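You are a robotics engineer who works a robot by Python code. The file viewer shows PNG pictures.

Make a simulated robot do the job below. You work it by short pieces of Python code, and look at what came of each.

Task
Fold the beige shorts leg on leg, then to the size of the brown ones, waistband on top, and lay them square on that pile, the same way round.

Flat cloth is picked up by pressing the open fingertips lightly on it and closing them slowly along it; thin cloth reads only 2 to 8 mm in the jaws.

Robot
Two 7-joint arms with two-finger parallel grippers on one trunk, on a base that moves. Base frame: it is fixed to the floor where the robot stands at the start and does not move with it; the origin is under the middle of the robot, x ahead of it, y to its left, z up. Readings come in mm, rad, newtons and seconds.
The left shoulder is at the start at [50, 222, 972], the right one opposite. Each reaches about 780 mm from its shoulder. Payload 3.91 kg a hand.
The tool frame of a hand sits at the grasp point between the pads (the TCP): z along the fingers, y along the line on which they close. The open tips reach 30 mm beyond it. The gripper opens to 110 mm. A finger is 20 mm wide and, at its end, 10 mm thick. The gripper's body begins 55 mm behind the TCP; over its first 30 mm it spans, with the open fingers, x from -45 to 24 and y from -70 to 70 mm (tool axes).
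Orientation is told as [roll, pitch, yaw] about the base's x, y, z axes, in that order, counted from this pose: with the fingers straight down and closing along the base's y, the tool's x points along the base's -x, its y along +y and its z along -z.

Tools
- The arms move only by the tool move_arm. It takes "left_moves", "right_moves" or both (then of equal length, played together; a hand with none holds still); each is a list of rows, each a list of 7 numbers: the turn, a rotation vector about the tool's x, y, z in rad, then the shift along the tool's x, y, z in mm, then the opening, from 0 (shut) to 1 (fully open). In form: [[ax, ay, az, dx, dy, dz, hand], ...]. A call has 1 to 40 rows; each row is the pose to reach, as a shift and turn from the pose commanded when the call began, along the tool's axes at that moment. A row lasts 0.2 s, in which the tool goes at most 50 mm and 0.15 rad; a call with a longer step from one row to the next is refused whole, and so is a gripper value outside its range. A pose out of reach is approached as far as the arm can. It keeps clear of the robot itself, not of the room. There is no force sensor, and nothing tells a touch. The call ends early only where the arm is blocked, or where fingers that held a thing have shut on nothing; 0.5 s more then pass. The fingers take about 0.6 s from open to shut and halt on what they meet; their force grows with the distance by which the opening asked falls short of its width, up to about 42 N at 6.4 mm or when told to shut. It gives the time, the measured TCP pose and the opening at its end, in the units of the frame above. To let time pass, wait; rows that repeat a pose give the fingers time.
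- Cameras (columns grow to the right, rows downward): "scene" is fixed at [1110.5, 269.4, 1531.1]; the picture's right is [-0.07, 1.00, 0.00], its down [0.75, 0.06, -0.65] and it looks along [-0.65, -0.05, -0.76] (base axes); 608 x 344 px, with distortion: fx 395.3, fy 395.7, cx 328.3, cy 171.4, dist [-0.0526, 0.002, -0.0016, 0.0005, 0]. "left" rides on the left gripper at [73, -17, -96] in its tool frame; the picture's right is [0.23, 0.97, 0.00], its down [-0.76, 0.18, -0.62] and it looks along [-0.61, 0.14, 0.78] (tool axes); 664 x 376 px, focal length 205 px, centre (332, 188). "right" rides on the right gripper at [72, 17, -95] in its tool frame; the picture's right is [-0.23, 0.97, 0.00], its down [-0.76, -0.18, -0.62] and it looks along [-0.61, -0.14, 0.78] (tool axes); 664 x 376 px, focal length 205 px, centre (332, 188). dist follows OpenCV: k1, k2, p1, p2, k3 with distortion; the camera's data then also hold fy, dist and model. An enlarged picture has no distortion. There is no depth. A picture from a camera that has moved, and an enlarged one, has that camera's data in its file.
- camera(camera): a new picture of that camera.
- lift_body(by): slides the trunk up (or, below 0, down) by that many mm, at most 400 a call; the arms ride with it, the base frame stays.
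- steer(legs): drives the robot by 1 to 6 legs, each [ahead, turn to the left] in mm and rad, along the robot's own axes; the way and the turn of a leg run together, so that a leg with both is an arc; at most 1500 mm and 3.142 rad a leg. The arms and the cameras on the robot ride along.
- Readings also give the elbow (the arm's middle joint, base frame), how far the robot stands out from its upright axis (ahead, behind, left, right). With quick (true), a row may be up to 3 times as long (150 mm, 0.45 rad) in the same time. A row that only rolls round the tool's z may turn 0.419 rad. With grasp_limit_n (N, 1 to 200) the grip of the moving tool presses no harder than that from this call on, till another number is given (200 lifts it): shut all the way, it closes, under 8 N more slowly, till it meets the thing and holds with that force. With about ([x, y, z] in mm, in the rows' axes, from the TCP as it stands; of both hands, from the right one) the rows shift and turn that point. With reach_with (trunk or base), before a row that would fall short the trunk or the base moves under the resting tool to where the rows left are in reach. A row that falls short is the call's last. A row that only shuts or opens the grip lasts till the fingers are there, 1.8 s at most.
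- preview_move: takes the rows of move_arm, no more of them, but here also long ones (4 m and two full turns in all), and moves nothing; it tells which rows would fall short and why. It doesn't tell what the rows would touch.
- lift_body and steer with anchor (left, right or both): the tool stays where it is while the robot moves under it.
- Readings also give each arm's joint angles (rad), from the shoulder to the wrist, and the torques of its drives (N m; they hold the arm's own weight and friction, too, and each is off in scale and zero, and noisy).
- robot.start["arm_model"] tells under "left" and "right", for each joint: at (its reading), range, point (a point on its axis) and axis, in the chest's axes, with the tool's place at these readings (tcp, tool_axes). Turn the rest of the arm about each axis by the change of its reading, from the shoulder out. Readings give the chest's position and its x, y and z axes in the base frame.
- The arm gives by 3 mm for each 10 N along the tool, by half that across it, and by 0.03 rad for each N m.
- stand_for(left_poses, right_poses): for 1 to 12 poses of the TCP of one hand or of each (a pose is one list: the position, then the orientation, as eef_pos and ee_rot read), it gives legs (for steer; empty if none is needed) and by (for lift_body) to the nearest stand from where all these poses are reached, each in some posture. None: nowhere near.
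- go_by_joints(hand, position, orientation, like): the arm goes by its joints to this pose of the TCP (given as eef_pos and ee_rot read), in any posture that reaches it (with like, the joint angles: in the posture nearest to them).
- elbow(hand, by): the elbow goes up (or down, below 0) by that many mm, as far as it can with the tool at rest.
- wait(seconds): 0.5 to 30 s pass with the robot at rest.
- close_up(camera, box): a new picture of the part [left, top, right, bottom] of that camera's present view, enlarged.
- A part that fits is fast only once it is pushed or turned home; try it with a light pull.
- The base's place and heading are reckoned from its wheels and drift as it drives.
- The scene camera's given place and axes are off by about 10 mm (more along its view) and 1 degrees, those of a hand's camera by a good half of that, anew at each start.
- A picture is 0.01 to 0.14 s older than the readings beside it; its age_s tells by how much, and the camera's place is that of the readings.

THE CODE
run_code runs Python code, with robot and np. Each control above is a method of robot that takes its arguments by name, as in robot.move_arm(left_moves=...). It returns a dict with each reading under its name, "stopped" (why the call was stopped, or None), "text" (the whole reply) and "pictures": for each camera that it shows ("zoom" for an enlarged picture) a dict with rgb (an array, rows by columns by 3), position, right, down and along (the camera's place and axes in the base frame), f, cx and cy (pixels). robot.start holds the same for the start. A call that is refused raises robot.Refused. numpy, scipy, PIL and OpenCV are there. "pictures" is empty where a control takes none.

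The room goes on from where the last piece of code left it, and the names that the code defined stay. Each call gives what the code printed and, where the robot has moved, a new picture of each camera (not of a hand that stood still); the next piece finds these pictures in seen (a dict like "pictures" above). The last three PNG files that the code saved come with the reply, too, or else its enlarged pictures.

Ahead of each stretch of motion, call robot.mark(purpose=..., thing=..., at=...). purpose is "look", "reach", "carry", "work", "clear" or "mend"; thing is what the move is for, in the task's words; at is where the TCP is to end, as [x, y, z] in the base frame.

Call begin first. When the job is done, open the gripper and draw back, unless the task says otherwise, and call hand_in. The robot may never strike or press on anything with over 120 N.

Request:
begin()

```text
The code runs in /workdir/runs/start0.
clock: 0.0
left_eef_pos: [286.1, 324.4, 1073.9]
left_ee_rot: [0.005, 0.0, 0.003]
left_grip_width: 110.0
left_joint angles: [0.204, 2.389, 0.297, 1.831, 2.503, -1.765, 0.401]
left_joint torques: [3.47, 5.92, 3.74, -4.5, -0.03, 0.02, 0.03]
left_elbow: [24.0, 421.0, 1193.0]
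right_eef_pos: [402.8, 8.9, 1104.3]
right_ee_rot: [0.002, 0.0, 0.002]
right_grip_width: 110.0
right_joint angles: [2.616, -0.044, -2.169, 1.021, -0.41, 1.754, -2.311]
right_joint torques: [9.42, 3.95, 1.78, -5.17, 0.06, -0.04, -0.08]
right_elbow: [208.0, -193.0, 1223.0]
trunk travel left (down, up): [-214.0, 268.0]
robot x, y, heading: [-2.0, 0.4, 0.002]
stands out: [450.0, 290.0, 490.0, 290.0]
chest position: [-0.0, 0.0, 972.2]
chest axes: [[1.0, 0.0, 0.0], [0.0, 1.0, 0.0], [0.0, 0.0, 1.0]]
at 0 s; pictures: scene, right, left
```

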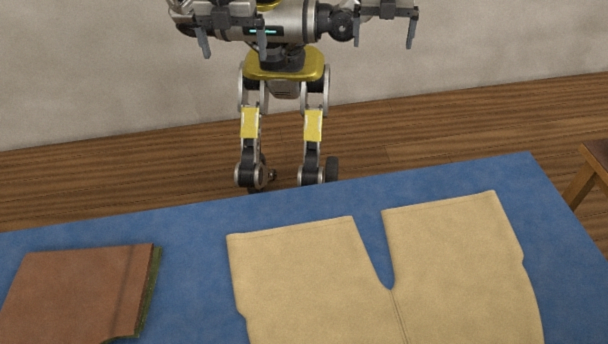

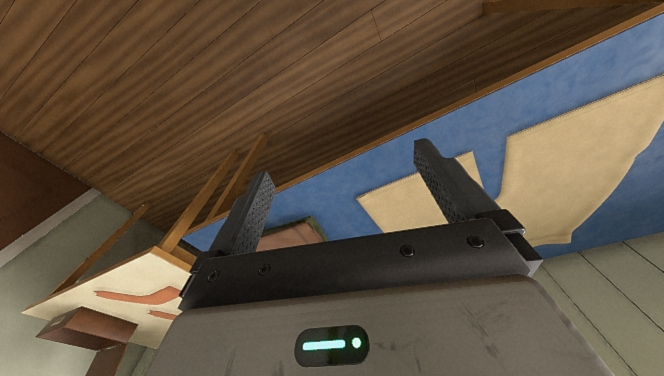

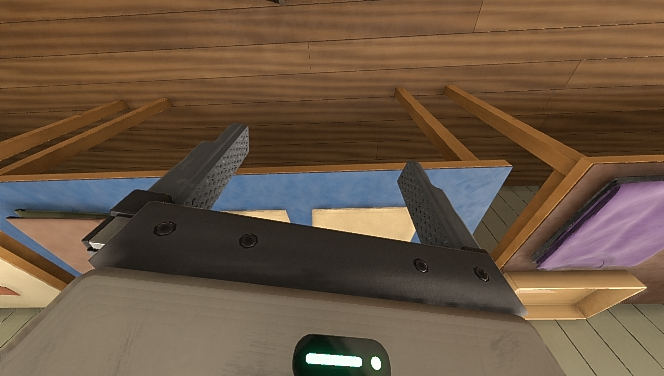

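```python
import cv2, json
from PIL import Image
print(robot.start.keys())
for k,v in robot.start['pictures'].items():
    print(k,{a:(b if a!='rgb' else b.shape) for a,b in v.items()})
print(robot.start['arm_model'])
print(robot.start['text'])
for k,v in robot.start['pictures'].items():
    Image.fromarray(v['rgb']).resize((v['rgb'].shape[1]*2,v['rgb'].shape[0]*2),Image.LANCZOS).save(f's_{k}.png')
```

```text
dict_keys(['stopped', 'text', 'clock', 'left_eef_pos', 'left_ee_rot', 'left_grip_width', 'left_joint angles', 'left_joint torques', 'left_elbow', 'right_eef_pos', 'right_ee_rot', 'right_grip_width', 'right_joint angles', 'right_joint torques', 'right_elbow', 'trunk travel left (down, up)', 'robot x, y, heading', 'stands out', 'chest position', 'chest axes', 'pictures', 'arm_model'])
scene {'position': array([1110.5,  269.4, 1531.1]), 'right': array([-0.0744,  0.9972,  0.    ]), 'down': array([ 0.754 ,  0.0562, -0.6545]), 'along': array([-0.6527, -0.0487, -0.7561]), 'f': 395.3, 'cx': 328.3, 'cy': 171.4, 'fy': 395.7, 'dist': array([-0.0526,  0.002 , -0.0016,  0.0005,  0.    ]), 'model': 'radial', 'age_s': 0.109, 'rgb': (344, 608, 3)}
right {'position': array([ 330.6,   27.1, 1200.1]), 'right': array([2.259e-01, 9.742e-01, 9.000e-04]), 'down': array([ 0.7612, -0.1771,  0.6239]), 'along': array([ 0.6078, -0.1403, -0.7815]), 'f': 205.3, 'cx': 332.0, 'cy': 188.0, 'age_s': 0.099, 'rgb': (376, 664, 3)}
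left {'position': array([ 213.6,  306.2, 1169.7]), 'right': array([-0.2299,  0.9732,  0.0042]), 'down': array([0.7606, 0.177 , 0.6245]), 'along': array([ 0.607 ,  0.1468, -0.781 ]), 'f': 205.3, 'cx': 332.0, 'cy': 188.0, 'age_s': 0.108, 'rgb': (376, 664, 3)}
{'left': {'at': [0.20403, 2.38918, 0.29636, 1.8312, 2.50333, -1.7654, 0.4016], 'range': [[-1.15192, 2.96706], [-0.40143, 2.56563], [-2.56563, 2.56563], [0.03491, 2.51327], [-2.86234, 2.86234], [-2.00713, 2.00713], [-3.00197, 3.00197]], 'point': [[50.0, 157.8, 0.0], [50.0, 222.2, 0.0], [36.8, 283.2, 63.8], [23.9, 421.3, 220.6], [109.0, 398.3, 254.1], [286.0, 323.5, 291.7], [286.1, 323.7, 236.7]], 'axis': [[0.0, -1.0, 0.0], [0.9793, 0.0, 0.2026], [0.1479, -0.6833, -0.715], [0.4183, 0.6983, -0.5809], [-0.904, 0.3819, -0.192], [-0.3883, -0.9215, -0.0048], [-0.0006, -0.005, 1.0]], 'slides': [False, False, False, False, False, False, False], 'tcp': [286.1, 324.4, 101.7], 'tool_axes': [[-1.0, -0.0029, -0.0006], [-0.0029, 1.0, 0.005], [0.0006, 0.005, -1.0]]}, 'right': {'at': [2.6166, -0.04398, -2.16944, 1.02067, -0.4105, 1.75493, -2.31116], 'range': [[-1.15192, 2.96706], [-0.40143, 2.56563], [-2.56563, 2.56563], [0.03491, 2.51327], [-2.86234, 2.86234], [-2.00713, 2.00713], [-3.00197, 3.00197]], 'point': [[50.0, -157.8, 0.0], [50.0, -222.2, 0.0], [94.7, -218.3, 77.2], [208.4, -192.7, 251.0], [273.0, -133.6, 286.0], [402.7, 8.7, 322.1], [402.7, 8.8, 267.1]], 'axis': [[0.0, -1.0, 0.0], [0.8653, 0.0, -0.5012], [0.5007, 0.0439, 0.8645], [-0.7273, 0.563, 0.3926], [0.662, 0.7265, 0.1845], [-0.7392, 0.6735, 0.0004], [0.0007, 0.0013, -1.0]], 'slides': [False, False, False, False, False, False, False], 'tcp': [402.8, 8.9, 132.1], 'tool_axes': [[-1.0, -0.0014, -0.0007], [-0.0014, 1.0, 0.0013], [0.0007, 0.0013, -1.0]]}}
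clock: 0.0
left_eef_pos: [286.1, 324.4, 1073.9]
left_ee_rot: [0.005, 0.0, 0.003]
left_grip_width: 110.0
left_joint angles: [0.204, 2.389, 0.297, 1.831, 2.503, -1.765, 0.401]
left_joint torques: [3.47, 5.92, 3.74, -4.5, -0.03, 0.02, 0.03]
left_elbow: [24.0, 421.0, 1193.0]
right_eef_pos: [402.8, 8.9, 1104.3]
right_ee_rot: [0.002, 0.0, 0.002]
right_grip_width: 110.0
right_joint angles: [2.616, -0.044, -2.169, 1.021, -0.41, 1.754, -2.311]
right_joint torques: [9.42, 3.95, 1.78, -5.17, 0.06, -0.04, -0.08]
right_elbow: [208.0, -193.0, 1223.0]
trunk travel left (down, up): [-214.0, 268.0]
robot x, y, heading: [-2.0, 0.4, 0.002]
stands out: [450.0, 290.0, 490.0, 290.0]
chest position: [-0.0, 0.0, 972.2]
chest axes: [[1.0, 0.0, 0.0], [0.0, 1.0, 0.0], [0.0, 0.0, 1.0]]
at 0 s; pictures: s_scene.png, s_right.png, s_left.png
```

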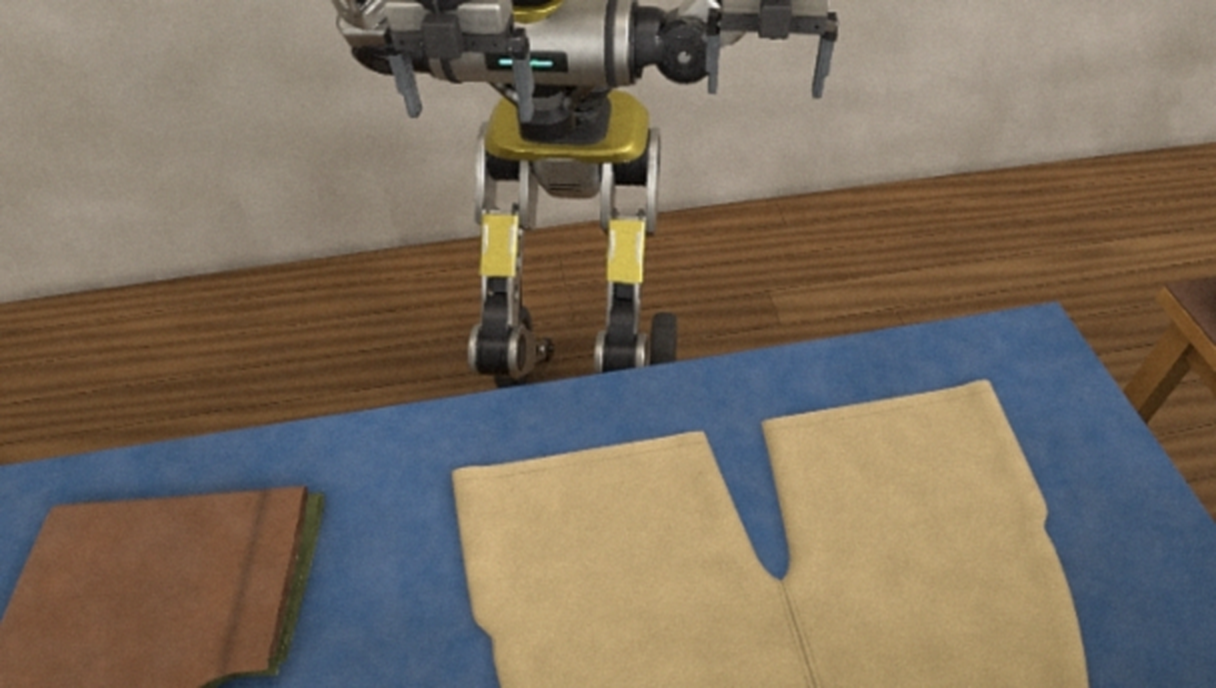

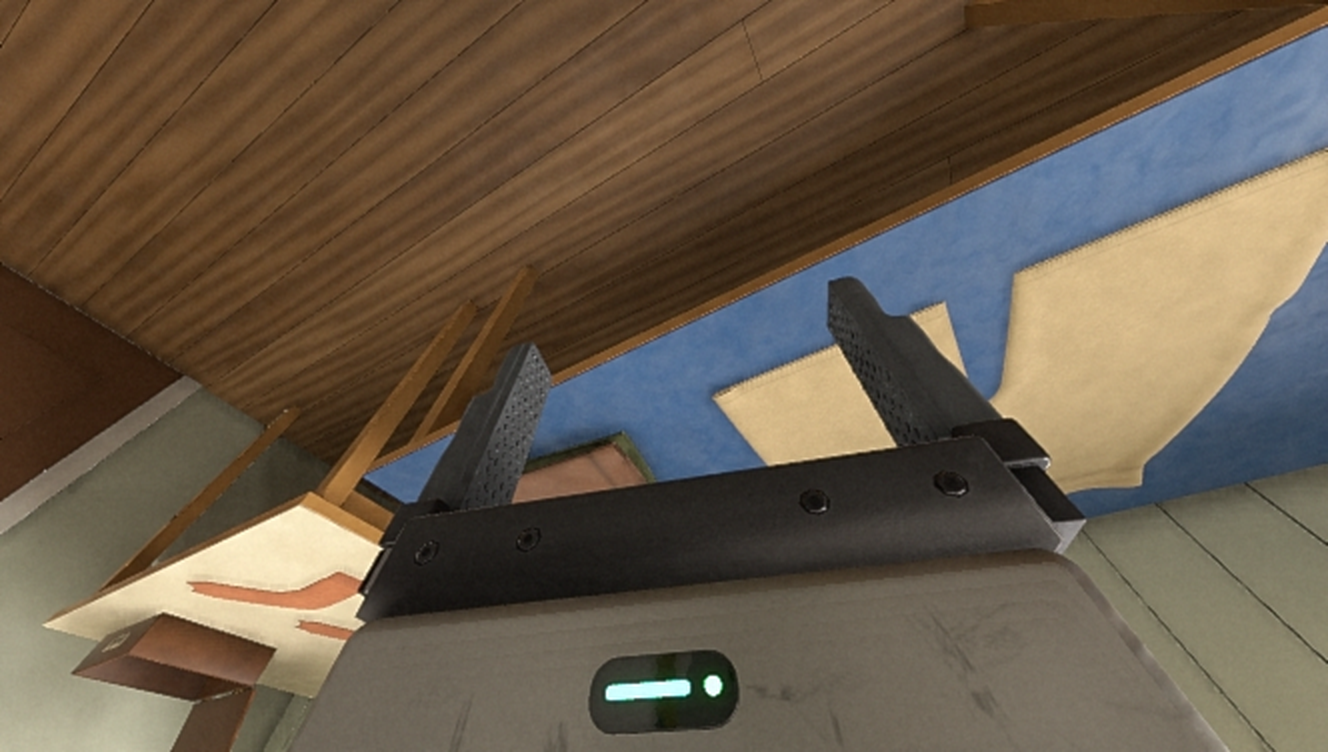

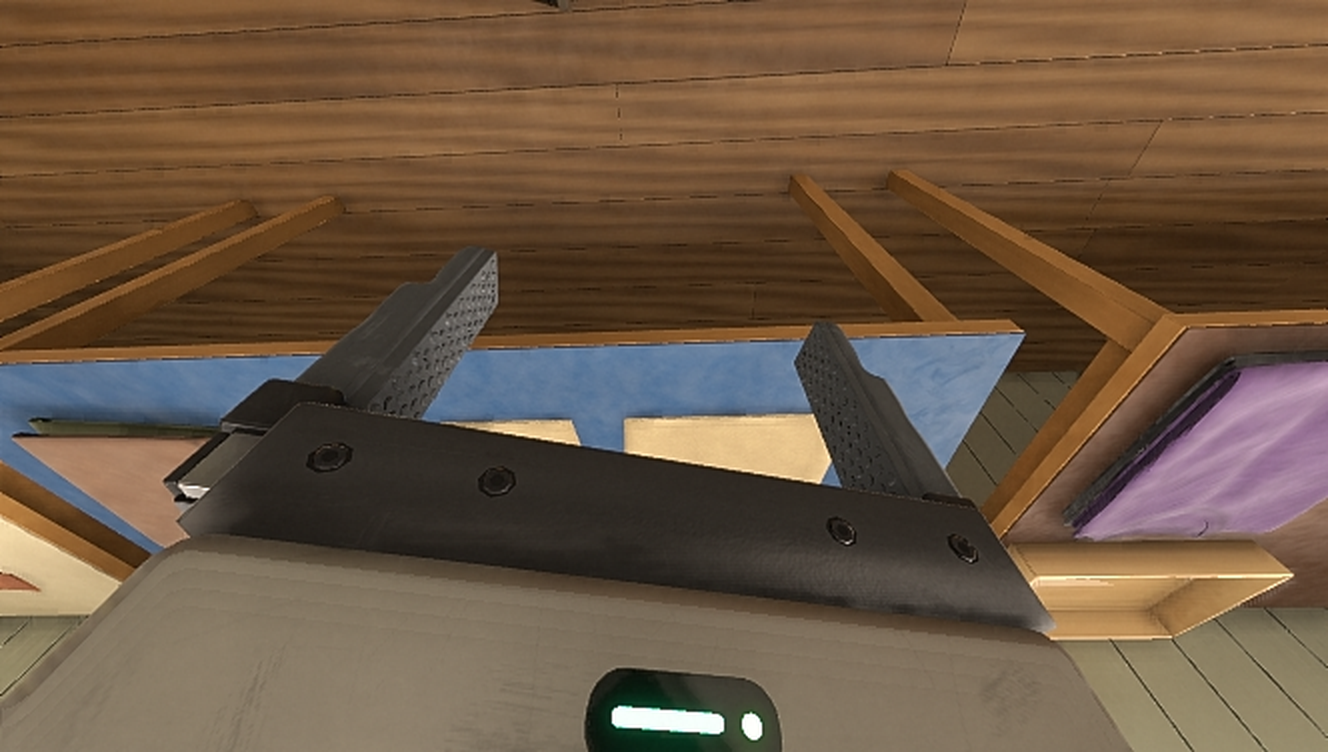

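```python
def ray(p,uv):
    u,v=uv
    if 'dist' in p and p.get('dist') is not None and np.any(p['dist']):
        K=np.array([[p['f'],0,p['cx']],[0,p.get('fy',p['f']),p['cy']],[0,0,1]])
        x,y=cv2.undistortPoints(np.array([[[u,v]]],float),K,np.array(p['dist']))[0,0]
    else:
        x=(u-p['cx'])/p['f']; y=(v-p['cy'])/p.get('fy',p['f'])
    d=np.array(p['along'])+x*np.array(p['right'])+y*np.array(p['down'])
    return np.array(p['position'],float),d/np.linalg.norm(d)
def onz(p,uv,z):
    o,d=ray(p,uv); return o+d*(z-o[2])/d[2]
def tri(obs):
    A=np.zeros((3,3));b=np.zeros(3);R=[]
    for p,uv in obs:
        o,d=ray(p,uv);M=np.eye(3)-np.outer(d,d);A+=M;b+=M@o;R.append((o,M))
    X=np.linalg.solve(A,b)
    return X,[round(float(np.linalg.norm(M@(X-o))),1) for o,M in R]
def proj(p,X):
    X=np.asarray(X,float);D=X-np.array(p['position'])
    z=D@p['along'];x=D@p['right']/z;y=D@p['down']/z
    if 'dist' in p and p.get('dist') is not None and np.any(p['dist']):
        k1,k2,p1,p2,k3=p['dist'];r2=x*x+y*y;s=1+k1*r2+k2*r2*r2+k3*r2**3
        x,y=x*s+2*p1*x*y+p2*(r2+2*x*x),y*s+p1*(r2+2*y*y)+2*p2*x*y
    u=p['f']*x+p['cx'];v=p.get('fy',p['f'])*y+p['cy']
    return np.stack([np.where(z>0,u,-1e4),np.where(z>0,v,-1e4)],-1)
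P0=robot.start['pictures'];S,Rr,L=P0['scene'],P0['right'],P0['left']
np.set_printoptions(precision=1,suppress=True,linewidth=150)
print(tri([(S,(530,152)),(L,(511.5,166.5))]))
print(tri([(S,(226.5,235)),(Rr,(356,198.5))]))
print(tri([(S,(352,216)),(Rr,(472.5,151)),(L,(286.5,210.5))]))
print(tri([(S,(381.5,210.5)),(Rr,(507,136.5)),(L,(312,209))]))
print(tri([(S,(494.5,190)),(L,(406,207))]))
z1=robot.close_up(camera='scene',box=[0,220,220,344])
z2=robot.close_up(camera='right',box=[440,50,664,270])
z3=robot.close_up(camera='left',box=[0,170,170,300])
print({a:(b if a!='rgb' else b.shape) for a,b in z1['pictures']['zoom'].items()})
```

```text
(array([361.4, 747.5, 788. ]), [1.5, 1.5])
(array([681.4,  13.7, 807.2]), [5.4, 5.4])
(array([607.1, 281.1, 796.7]), [4.4, 5.7, 4.2])
(array([587.6, 345.6, 796.3]), [6.1, 5.7, 4.9])
(array([522.5, 594.2, 802.6]), [21.9, 21.9])
{'position': array([1110.5,  269.4, 1531.1]), 'right': array([-0.1,  1. ,  0. ]), 'down': array([ 0.8,  0.1, -0.7]), 'along': array([-0.7, -0. , -0.8]), 'f': 1011.4, 'cx': 886.5, 'cy': -123.4, 'age_s': 0.109, 'rgb': (346, 608, 3)}
at 0 s; pictures: 002_zoom.png, 003_zoom.png, 004_zoom.png
```

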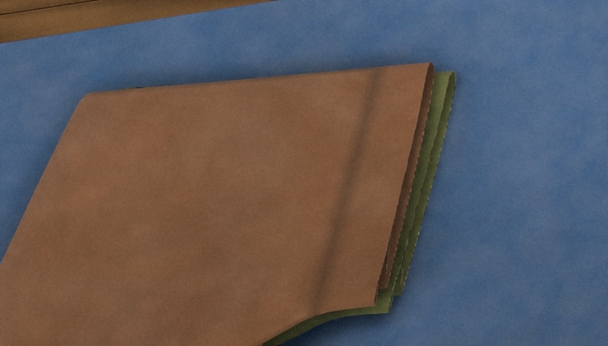

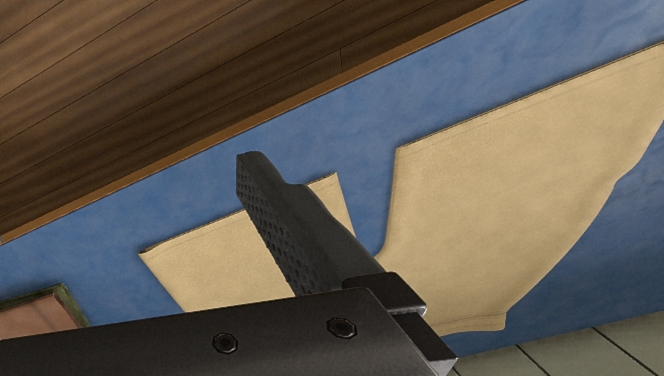

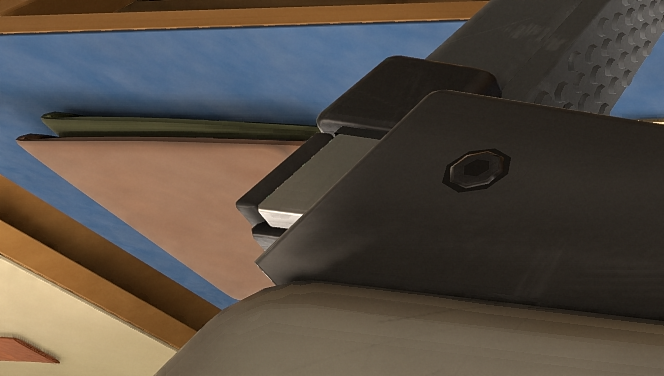

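```python
np.set_printoptions(precision=3,suppress=True,linewidth=150)
def topview(p,z,xr=(300,1300),yr=(-700,900),s=0.8,grid=100,name=None,marks=None):
    # up = +x, left = +y
    H=int((xr[1]-xr[0])*s);W=int((yr[1]-yr[0])*s)
    xs=xr[1]-(np.arange(H)+.5)/s; ys=yr[1]-(np.arange(W)+.5)/s
    X=np.stack(np.broadcast_arrays(xs[:,None],ys[None,:],z),-1).astype(float)
    uv=proj(p,X).astype(np.float32)
    im=cv2.remap(np.ascontiguousarray(p['rgb']),uv[...,0],uv[...,1],cv2.INTER_CUBIC)
    if grid:
        ov=im.copy()
        for x in range(int(np.ceil(xr[0]/grid))*grid,int(xr[1])+1,grid):
            r=int((xr[1]-x)*s);cv2.line(ov,(0,r),(W,r),(255,255,255),1);cv2.putText(im,str(x),(2,r-2),0,0.4,(255,255,0),1);cv2.putText(ov,str(x),(2,r-2),0,0.4,(255,255,0),1)
        for y in range(int(np.ceil(yr[0]/grid))*grid,int(yr[1])+1,grid):
            c=int((yr[1]-y)*s);cv2.line(ov,(c,0),(c,H),(255,255,255),1);cv2.putText(im,str(y),(c+2,12),0,0.4,(255,255,0),1);cv2.putText(ov,str(y),(c+2,12),0,0.4,(255,255,0),1)
        im=cv2.addWeighted(im,.75,ov,.25,0)
    if marks is not None:
        for m in marks: cv2.circle(im,(int((yr[1]-m[1])*s),int((xr[1]-m[0])*s)),3,(255,0,0),-1)
    if name: Image.fromarray(im).save(name)
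    return im
topview(S,795,name='t_s.png');topview(Rr,795,name='t_r.png');topview(L,795,name='t_l.png');
```

```text
at 0 s; pictures: t_s.png, t_r.png, t_l.png
```

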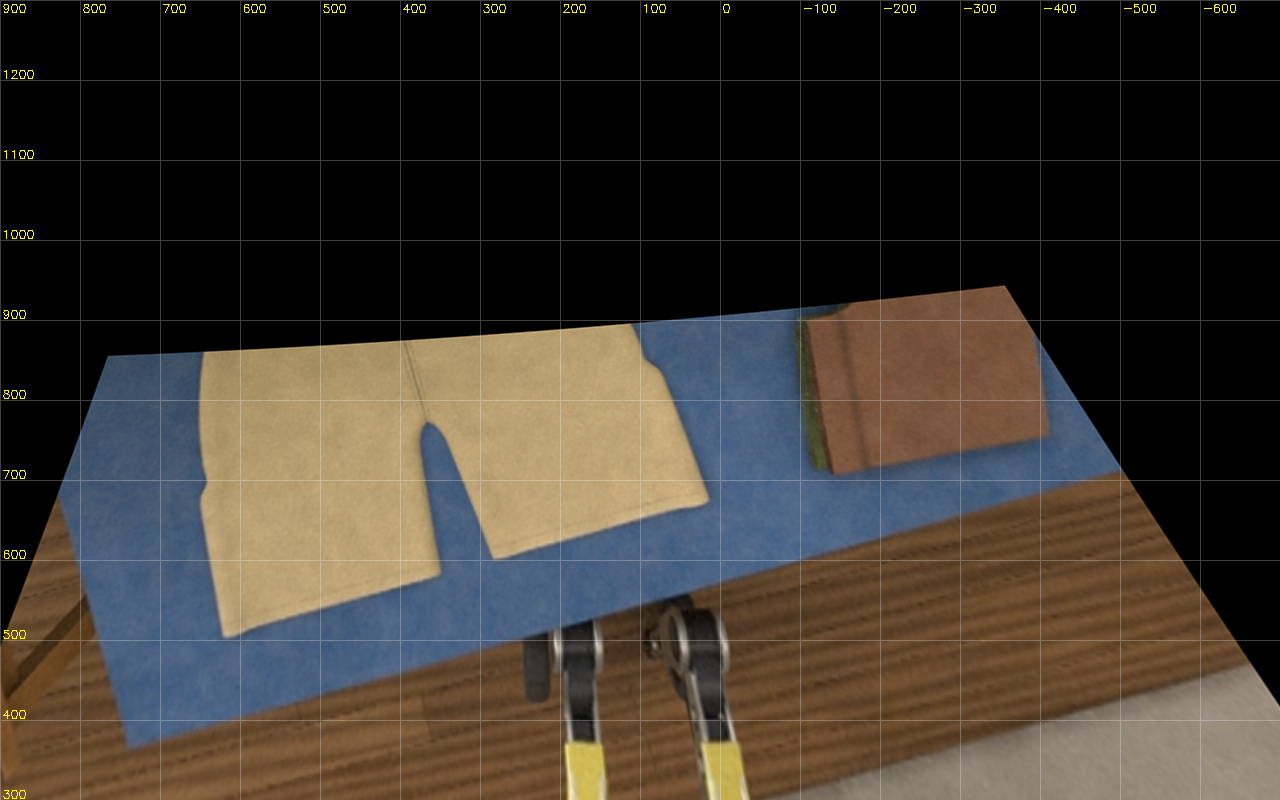

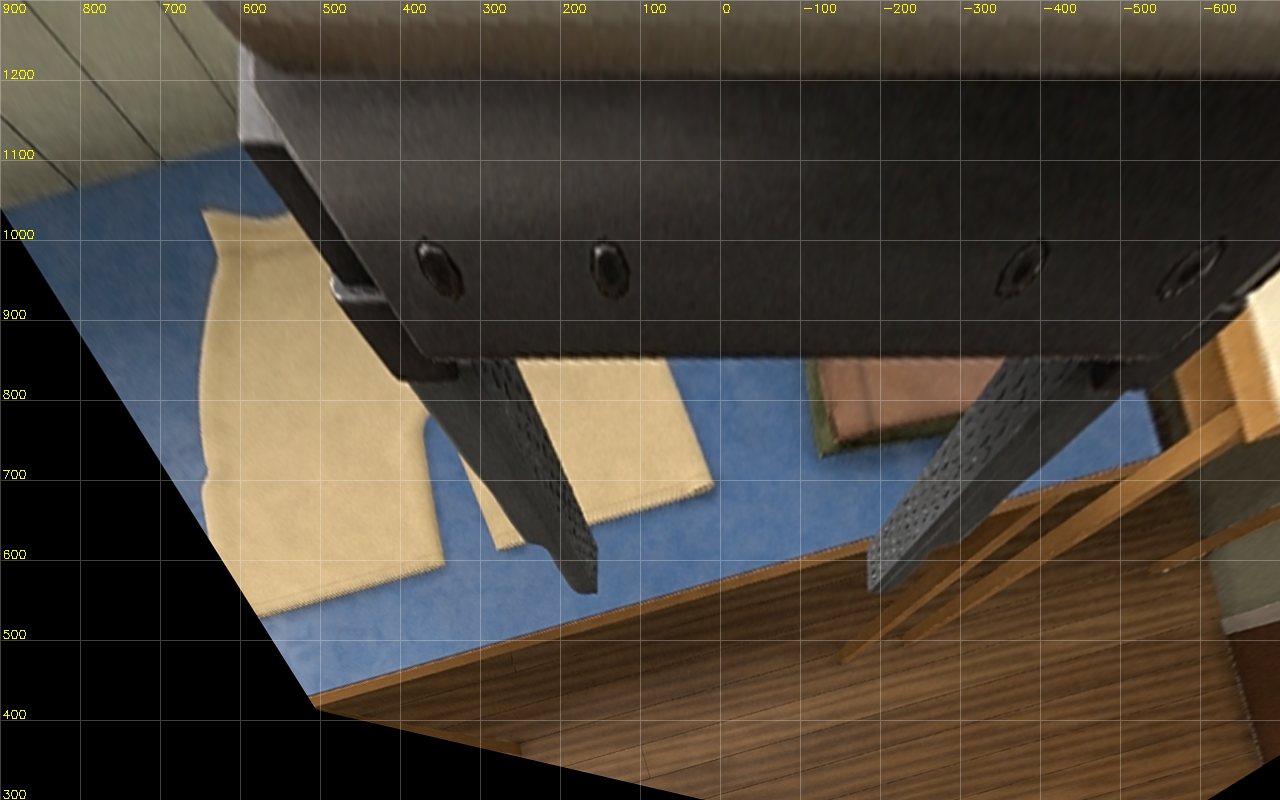

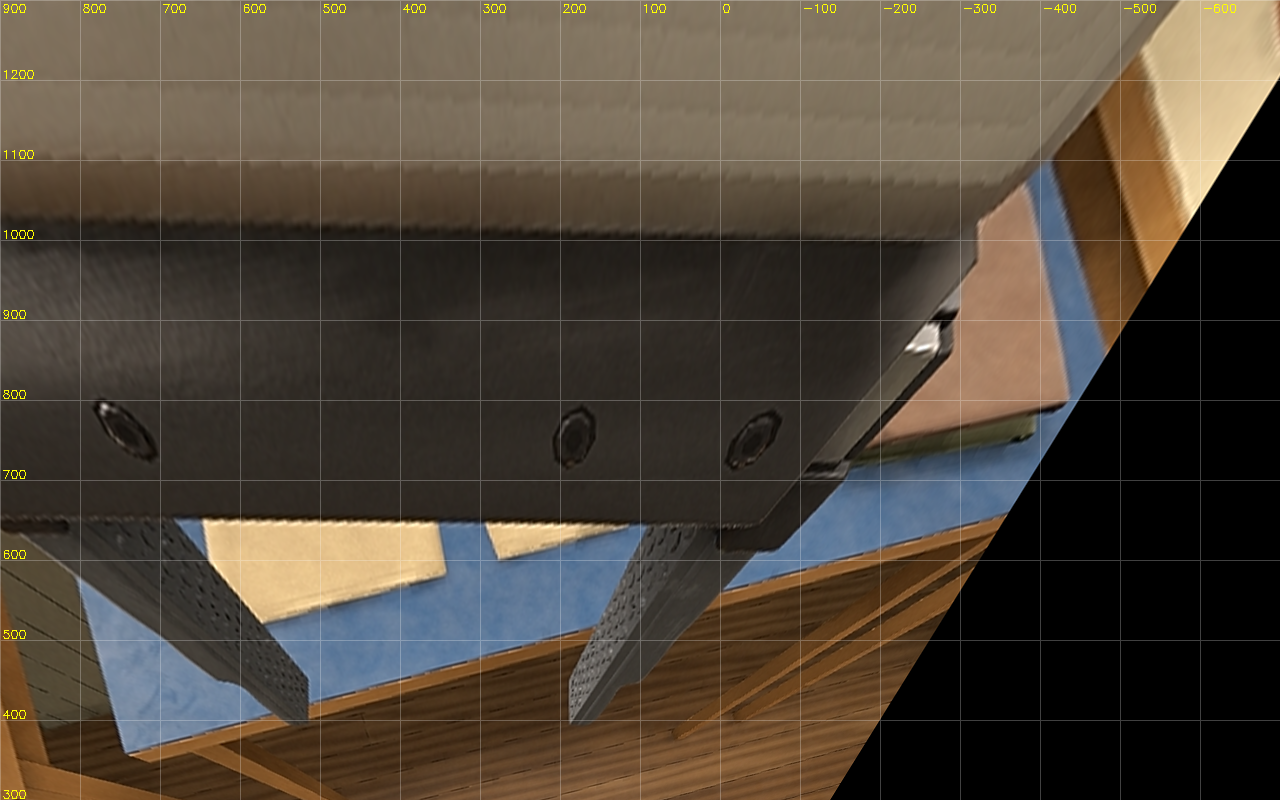

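```python
z1=robot.close_up(camera='scene',box=[180,0,400,124])
z2=robot.close_up(camera='scene',box=[180,90,400,214])
z3=robot.close_up(camera='left',box=[200,0,360,90])
print(onz(L,(275,3),0),onz(L,(275,3),50))
```

```text
[200.935  60.156   0.   ] [201.476  70.674  50.   ]
at 0 s; pictures: 005_zoom.png, 006_zoom.png, 007_zoom.png
```

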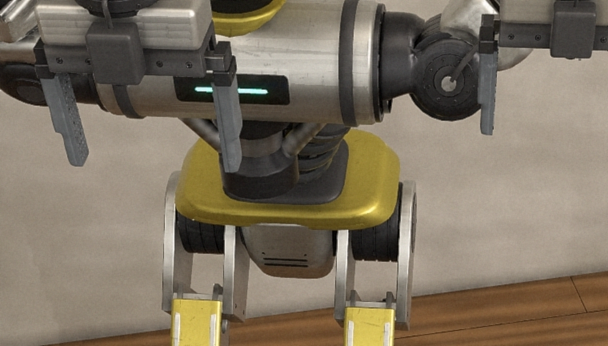

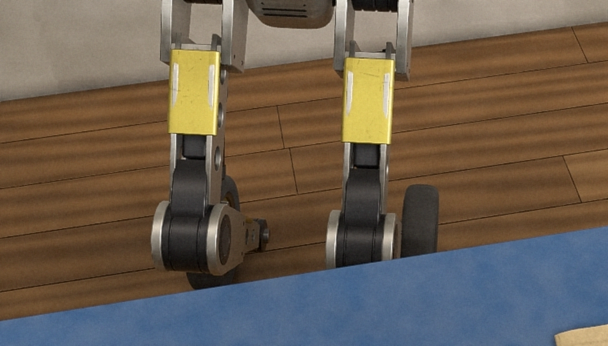

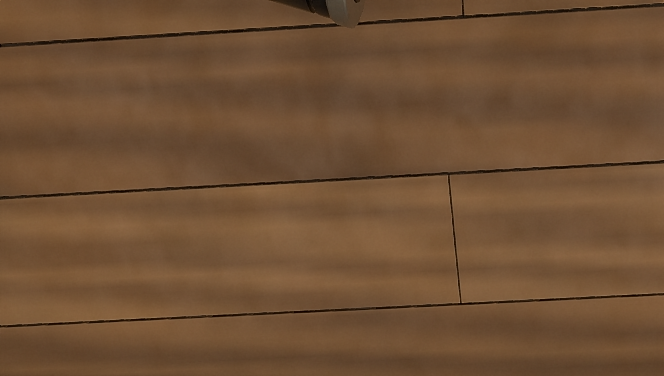

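```python
Z1=z1['pictures']['zoom'];Z2=z2['pictures']['zoom']
for nm,X in dict(Rtip1=(402.8,8.9-60,1074.3),Rtip2=(402.8,8.9+60,1074.3),Ltip1=(286.1,324.4-60,1043.9),Lsh=(50,222.2,972.2),Lshf=(100,222.2,995),chest=(120,0,972)).items():
    print(nm,proj(Z1,X))
def sym(p,a,b):
    o,d=ray(p,a);o2,d2=ray(p,b);o2=o2*[1,-1,1];d2=d2*[1,-1,1]
    A=np.zeros((3,3));bb=np.zeros(3)
    for oo,dd in((o,d),(o2,d2)):
        M=np.eye(3)-np.outer(dd,dd);A+=M;bb+=M@oo
    return np.linalg.solve(A,bb)
print('yellow shin top',sym(Z1,(372,309),(198,300)))
print('yellow shin bot',sym(Z2,(367,143),(194,133)))
print('knee',sym(Z2,(361,240),(187,232)))
print('hip motors',sym(Z1,(376,250),(200,240)))
print('vent',sym(Z1,(306,261),(265,259)))
print('display',sym(Z1,(268,91),(195,88)))
th=0.27
U=np.array([np.cos(th),np.sin(th),0]);V=np.array([-np.sin(th),np.cos(th),0])
def W(u,v,z): return u*U+v*V+np.array([0,0,z])
for u in (1000,1050,1100,1150,1200):
    r=robot.stand_for(left_poses=[list(W(u,146,820))+[0,0,th]])
    print(u,{k:v for k,v in r.items() if k!='pictures'})
```

```text
Rtip1 [ 61.422 143.542]
Rtip2 [216.612 150.064]
Ltip1 [477.614 114.283]
Lsh [441.383  53.405]
Lshf [439.064  56.724]
chest [216.766  80.123]
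yellow shin top [-68.519 125.968 521.766]
yellow shin bot [ 13.525 125.236 437.444]
knee [125.423 125.23  351.571]
hip motors [-130.916  127.179  579.46 ]
vent [-105.877   29.417  572.14 ]
display [ 66.806  39.321 931.821]
1000 {'stopped': None, 'text': 'legs: [[0.0, 0.166], [456.2, 0.0], [0.0, -0.166]]\nby: -100.0', 'legs': [[0.0, 0.166], [456.2, 0.0], [0.0, -0.166]], 'by': -100.0}
1050 {'stopped': None, 'text': 'legs: [[0.0, 0.541], [437.3, 0.0], [0.0, -1.065]]\nby: -100.0', 'legs': [[0.0, 0.541], [437.3, 0.0], [0.0, -1.065]], 'by': -100.0}
1100 {'stopped': None, 'text': 'legs: [[0.0, 0.541], [437.3, 0.0], [0.0, -1.588]]\nby: -100.0', 'legs': [[0.0, 0.541], [437.3, 0.0], [0.0, -1.588]], 'by': -100.0}
1150 {'stopped': None, 'text': 'legs: [[0.0, 0.541], [437.3, 0.0], [0.0, -1.588]]\nby: -100.0', 'legs': [[0.0, 0.541], [437.3, 0.0], [0.0, -1.588]], 'by': -100.0}
1200 {'stopped': None, 'text': 'legs: None\nby: None', 'legs': None, 'by': None}
at 0 s; pictures: scene
```

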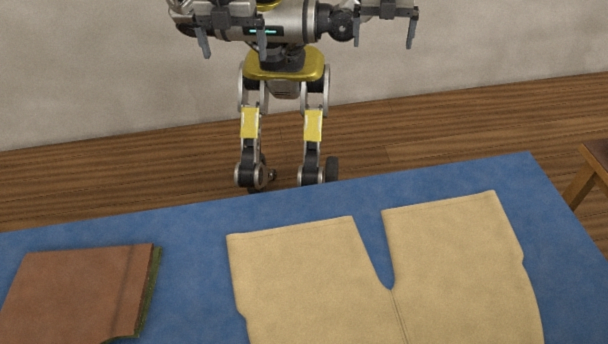

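```python
for X in ([-300,0,900],[0,-1300,900],[100,1400,900]):
    r=robot.stand_for(left_poses=[list(X)+[0,0,0]]);print(X,r['text'])
for u in (1010,1030,1060,1100):
    r=robot.stand_for(left_poses=[list(W(u,346,820))+[0,0,th]],right_poses=[list(W(u,-54,820))+[0,0,th]])
    print(u,r['text'])
c1=robot.close_up(camera='scene',box=[180,10,290,72])['pictures']['zoom']
c2=robot.close_up(camera='scene',box=[330,0,440,62])['pictures']['zoom']
c3=robot.close_up(camera='scene',box=[230,20,340,110])['pictures']['zoom']
```

```text
[-300, 0, 900] legs: []
by: 200.0
[0, -1300, 900] legs: [[0.0, -1.438], [1135.0, 0.0], [0.0, 1.438]]
by: 200.0
[100, 1400, 900] legs: [[0.0, -1.571], [-750.0, 0.0], [0.0, 1.571]]
by: 0.0
1010 legs: [[0.0, 0.541], [437.3, 0.0], [0.0, -0.279]]
by: 0.0
1030 legs: None
by: None
1060 legs: None
by: None
1100 legs: None
by: None
at 0 s; pictures: scene, 021_zoom.png, 022_zoom.png, 023_zoom.png
```

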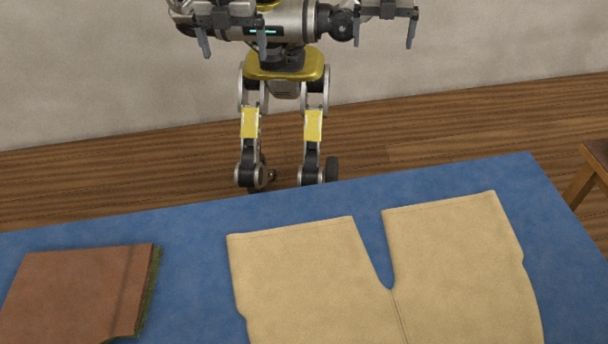

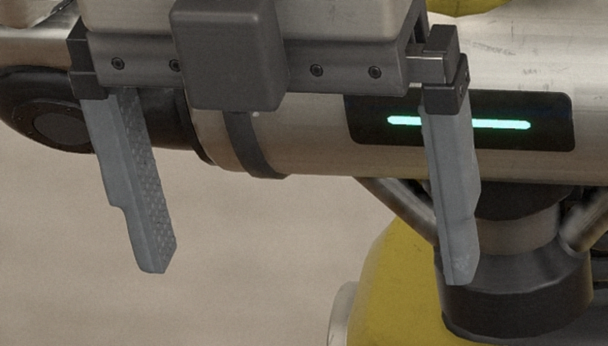

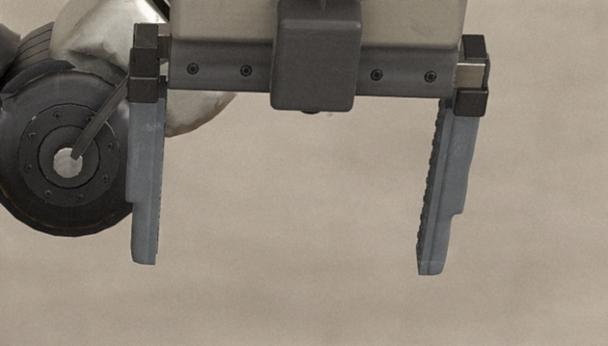

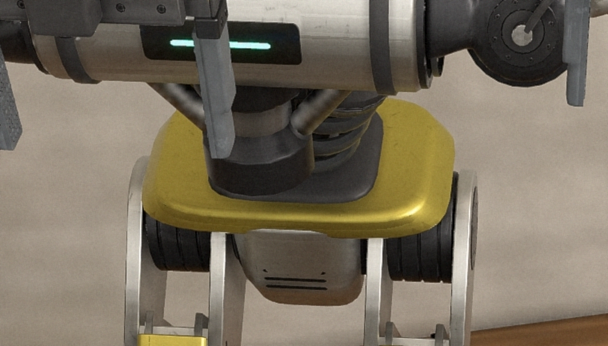

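```python
import time
def zoom(cam,box):
    return robot.close_up(camera=cam,box=list(box))['pictures']['zoom']
def ticks(p,name,step=50,scale=2):
    im=cv2.resize(p['rgb'],None,fx=scale,fy=scale,interpolation=cv2.INTER_CUBIC)
    Image.fromarray(im).save(name)
sA=zoom('scene',[210,180,400,300]);sB=zoom('scene',[370,130,560,290]);sC=zoom('scene',[0,225,190,344])
ticks(sA,'a.png');ticks(sB,'b.png');ticks(sC,'c.png')
```

```text
at 0 s; pictures: a.png, b.png, c.png
```

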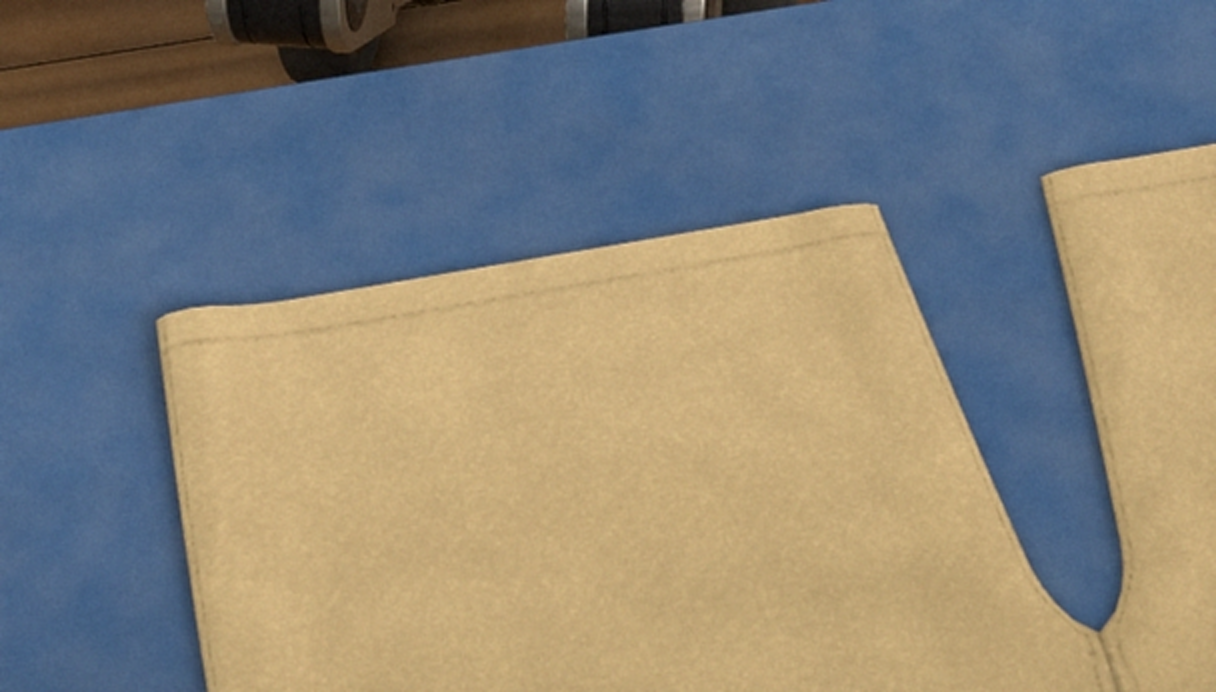

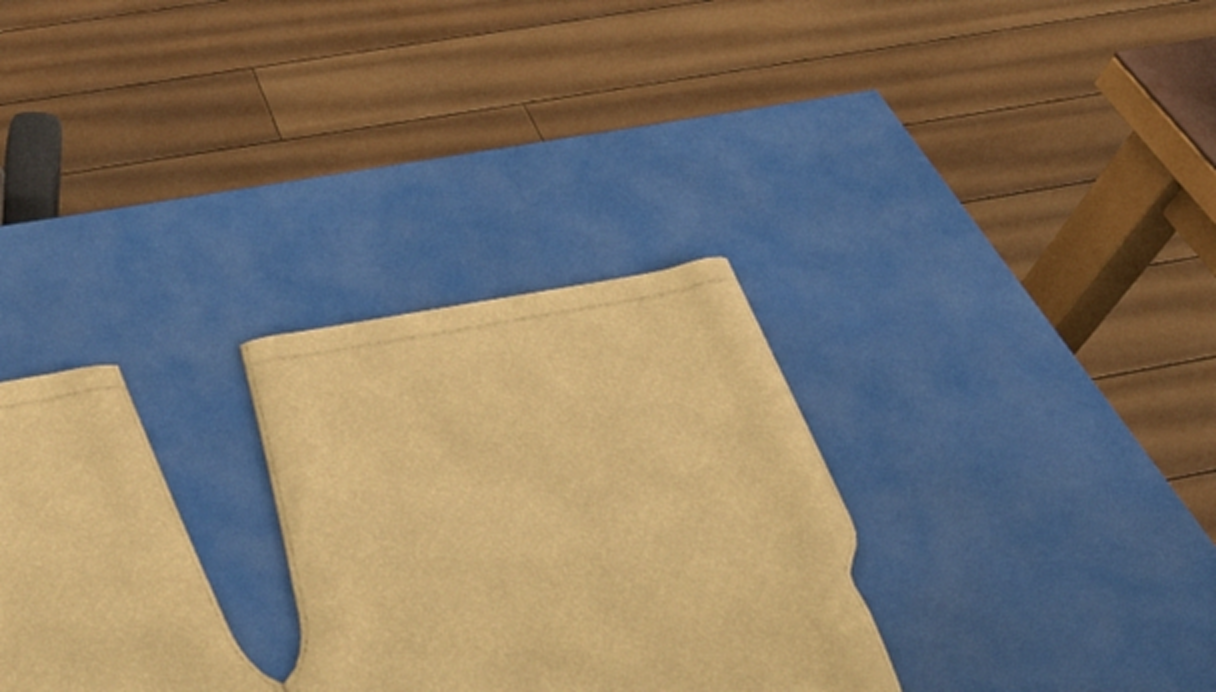

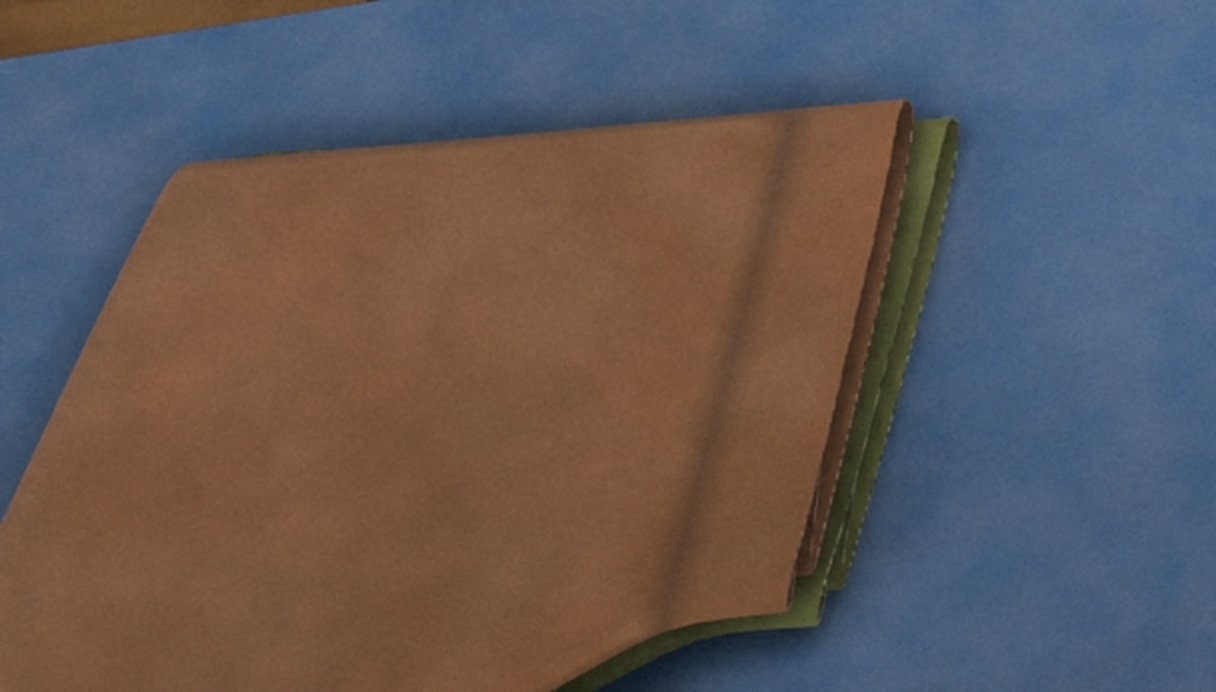

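```python
rA=zoom('right',[240,130,460,255]);rB=zoom('right',[410,110,630,255]);lA=zoom('left',[200,110,530,250])
ticks(rA,'a.png');ticks(rB,'b.png');ticks(lA,'c.png')
```

```text
at 0 s; pictures: a.png, b.png, c.png
```

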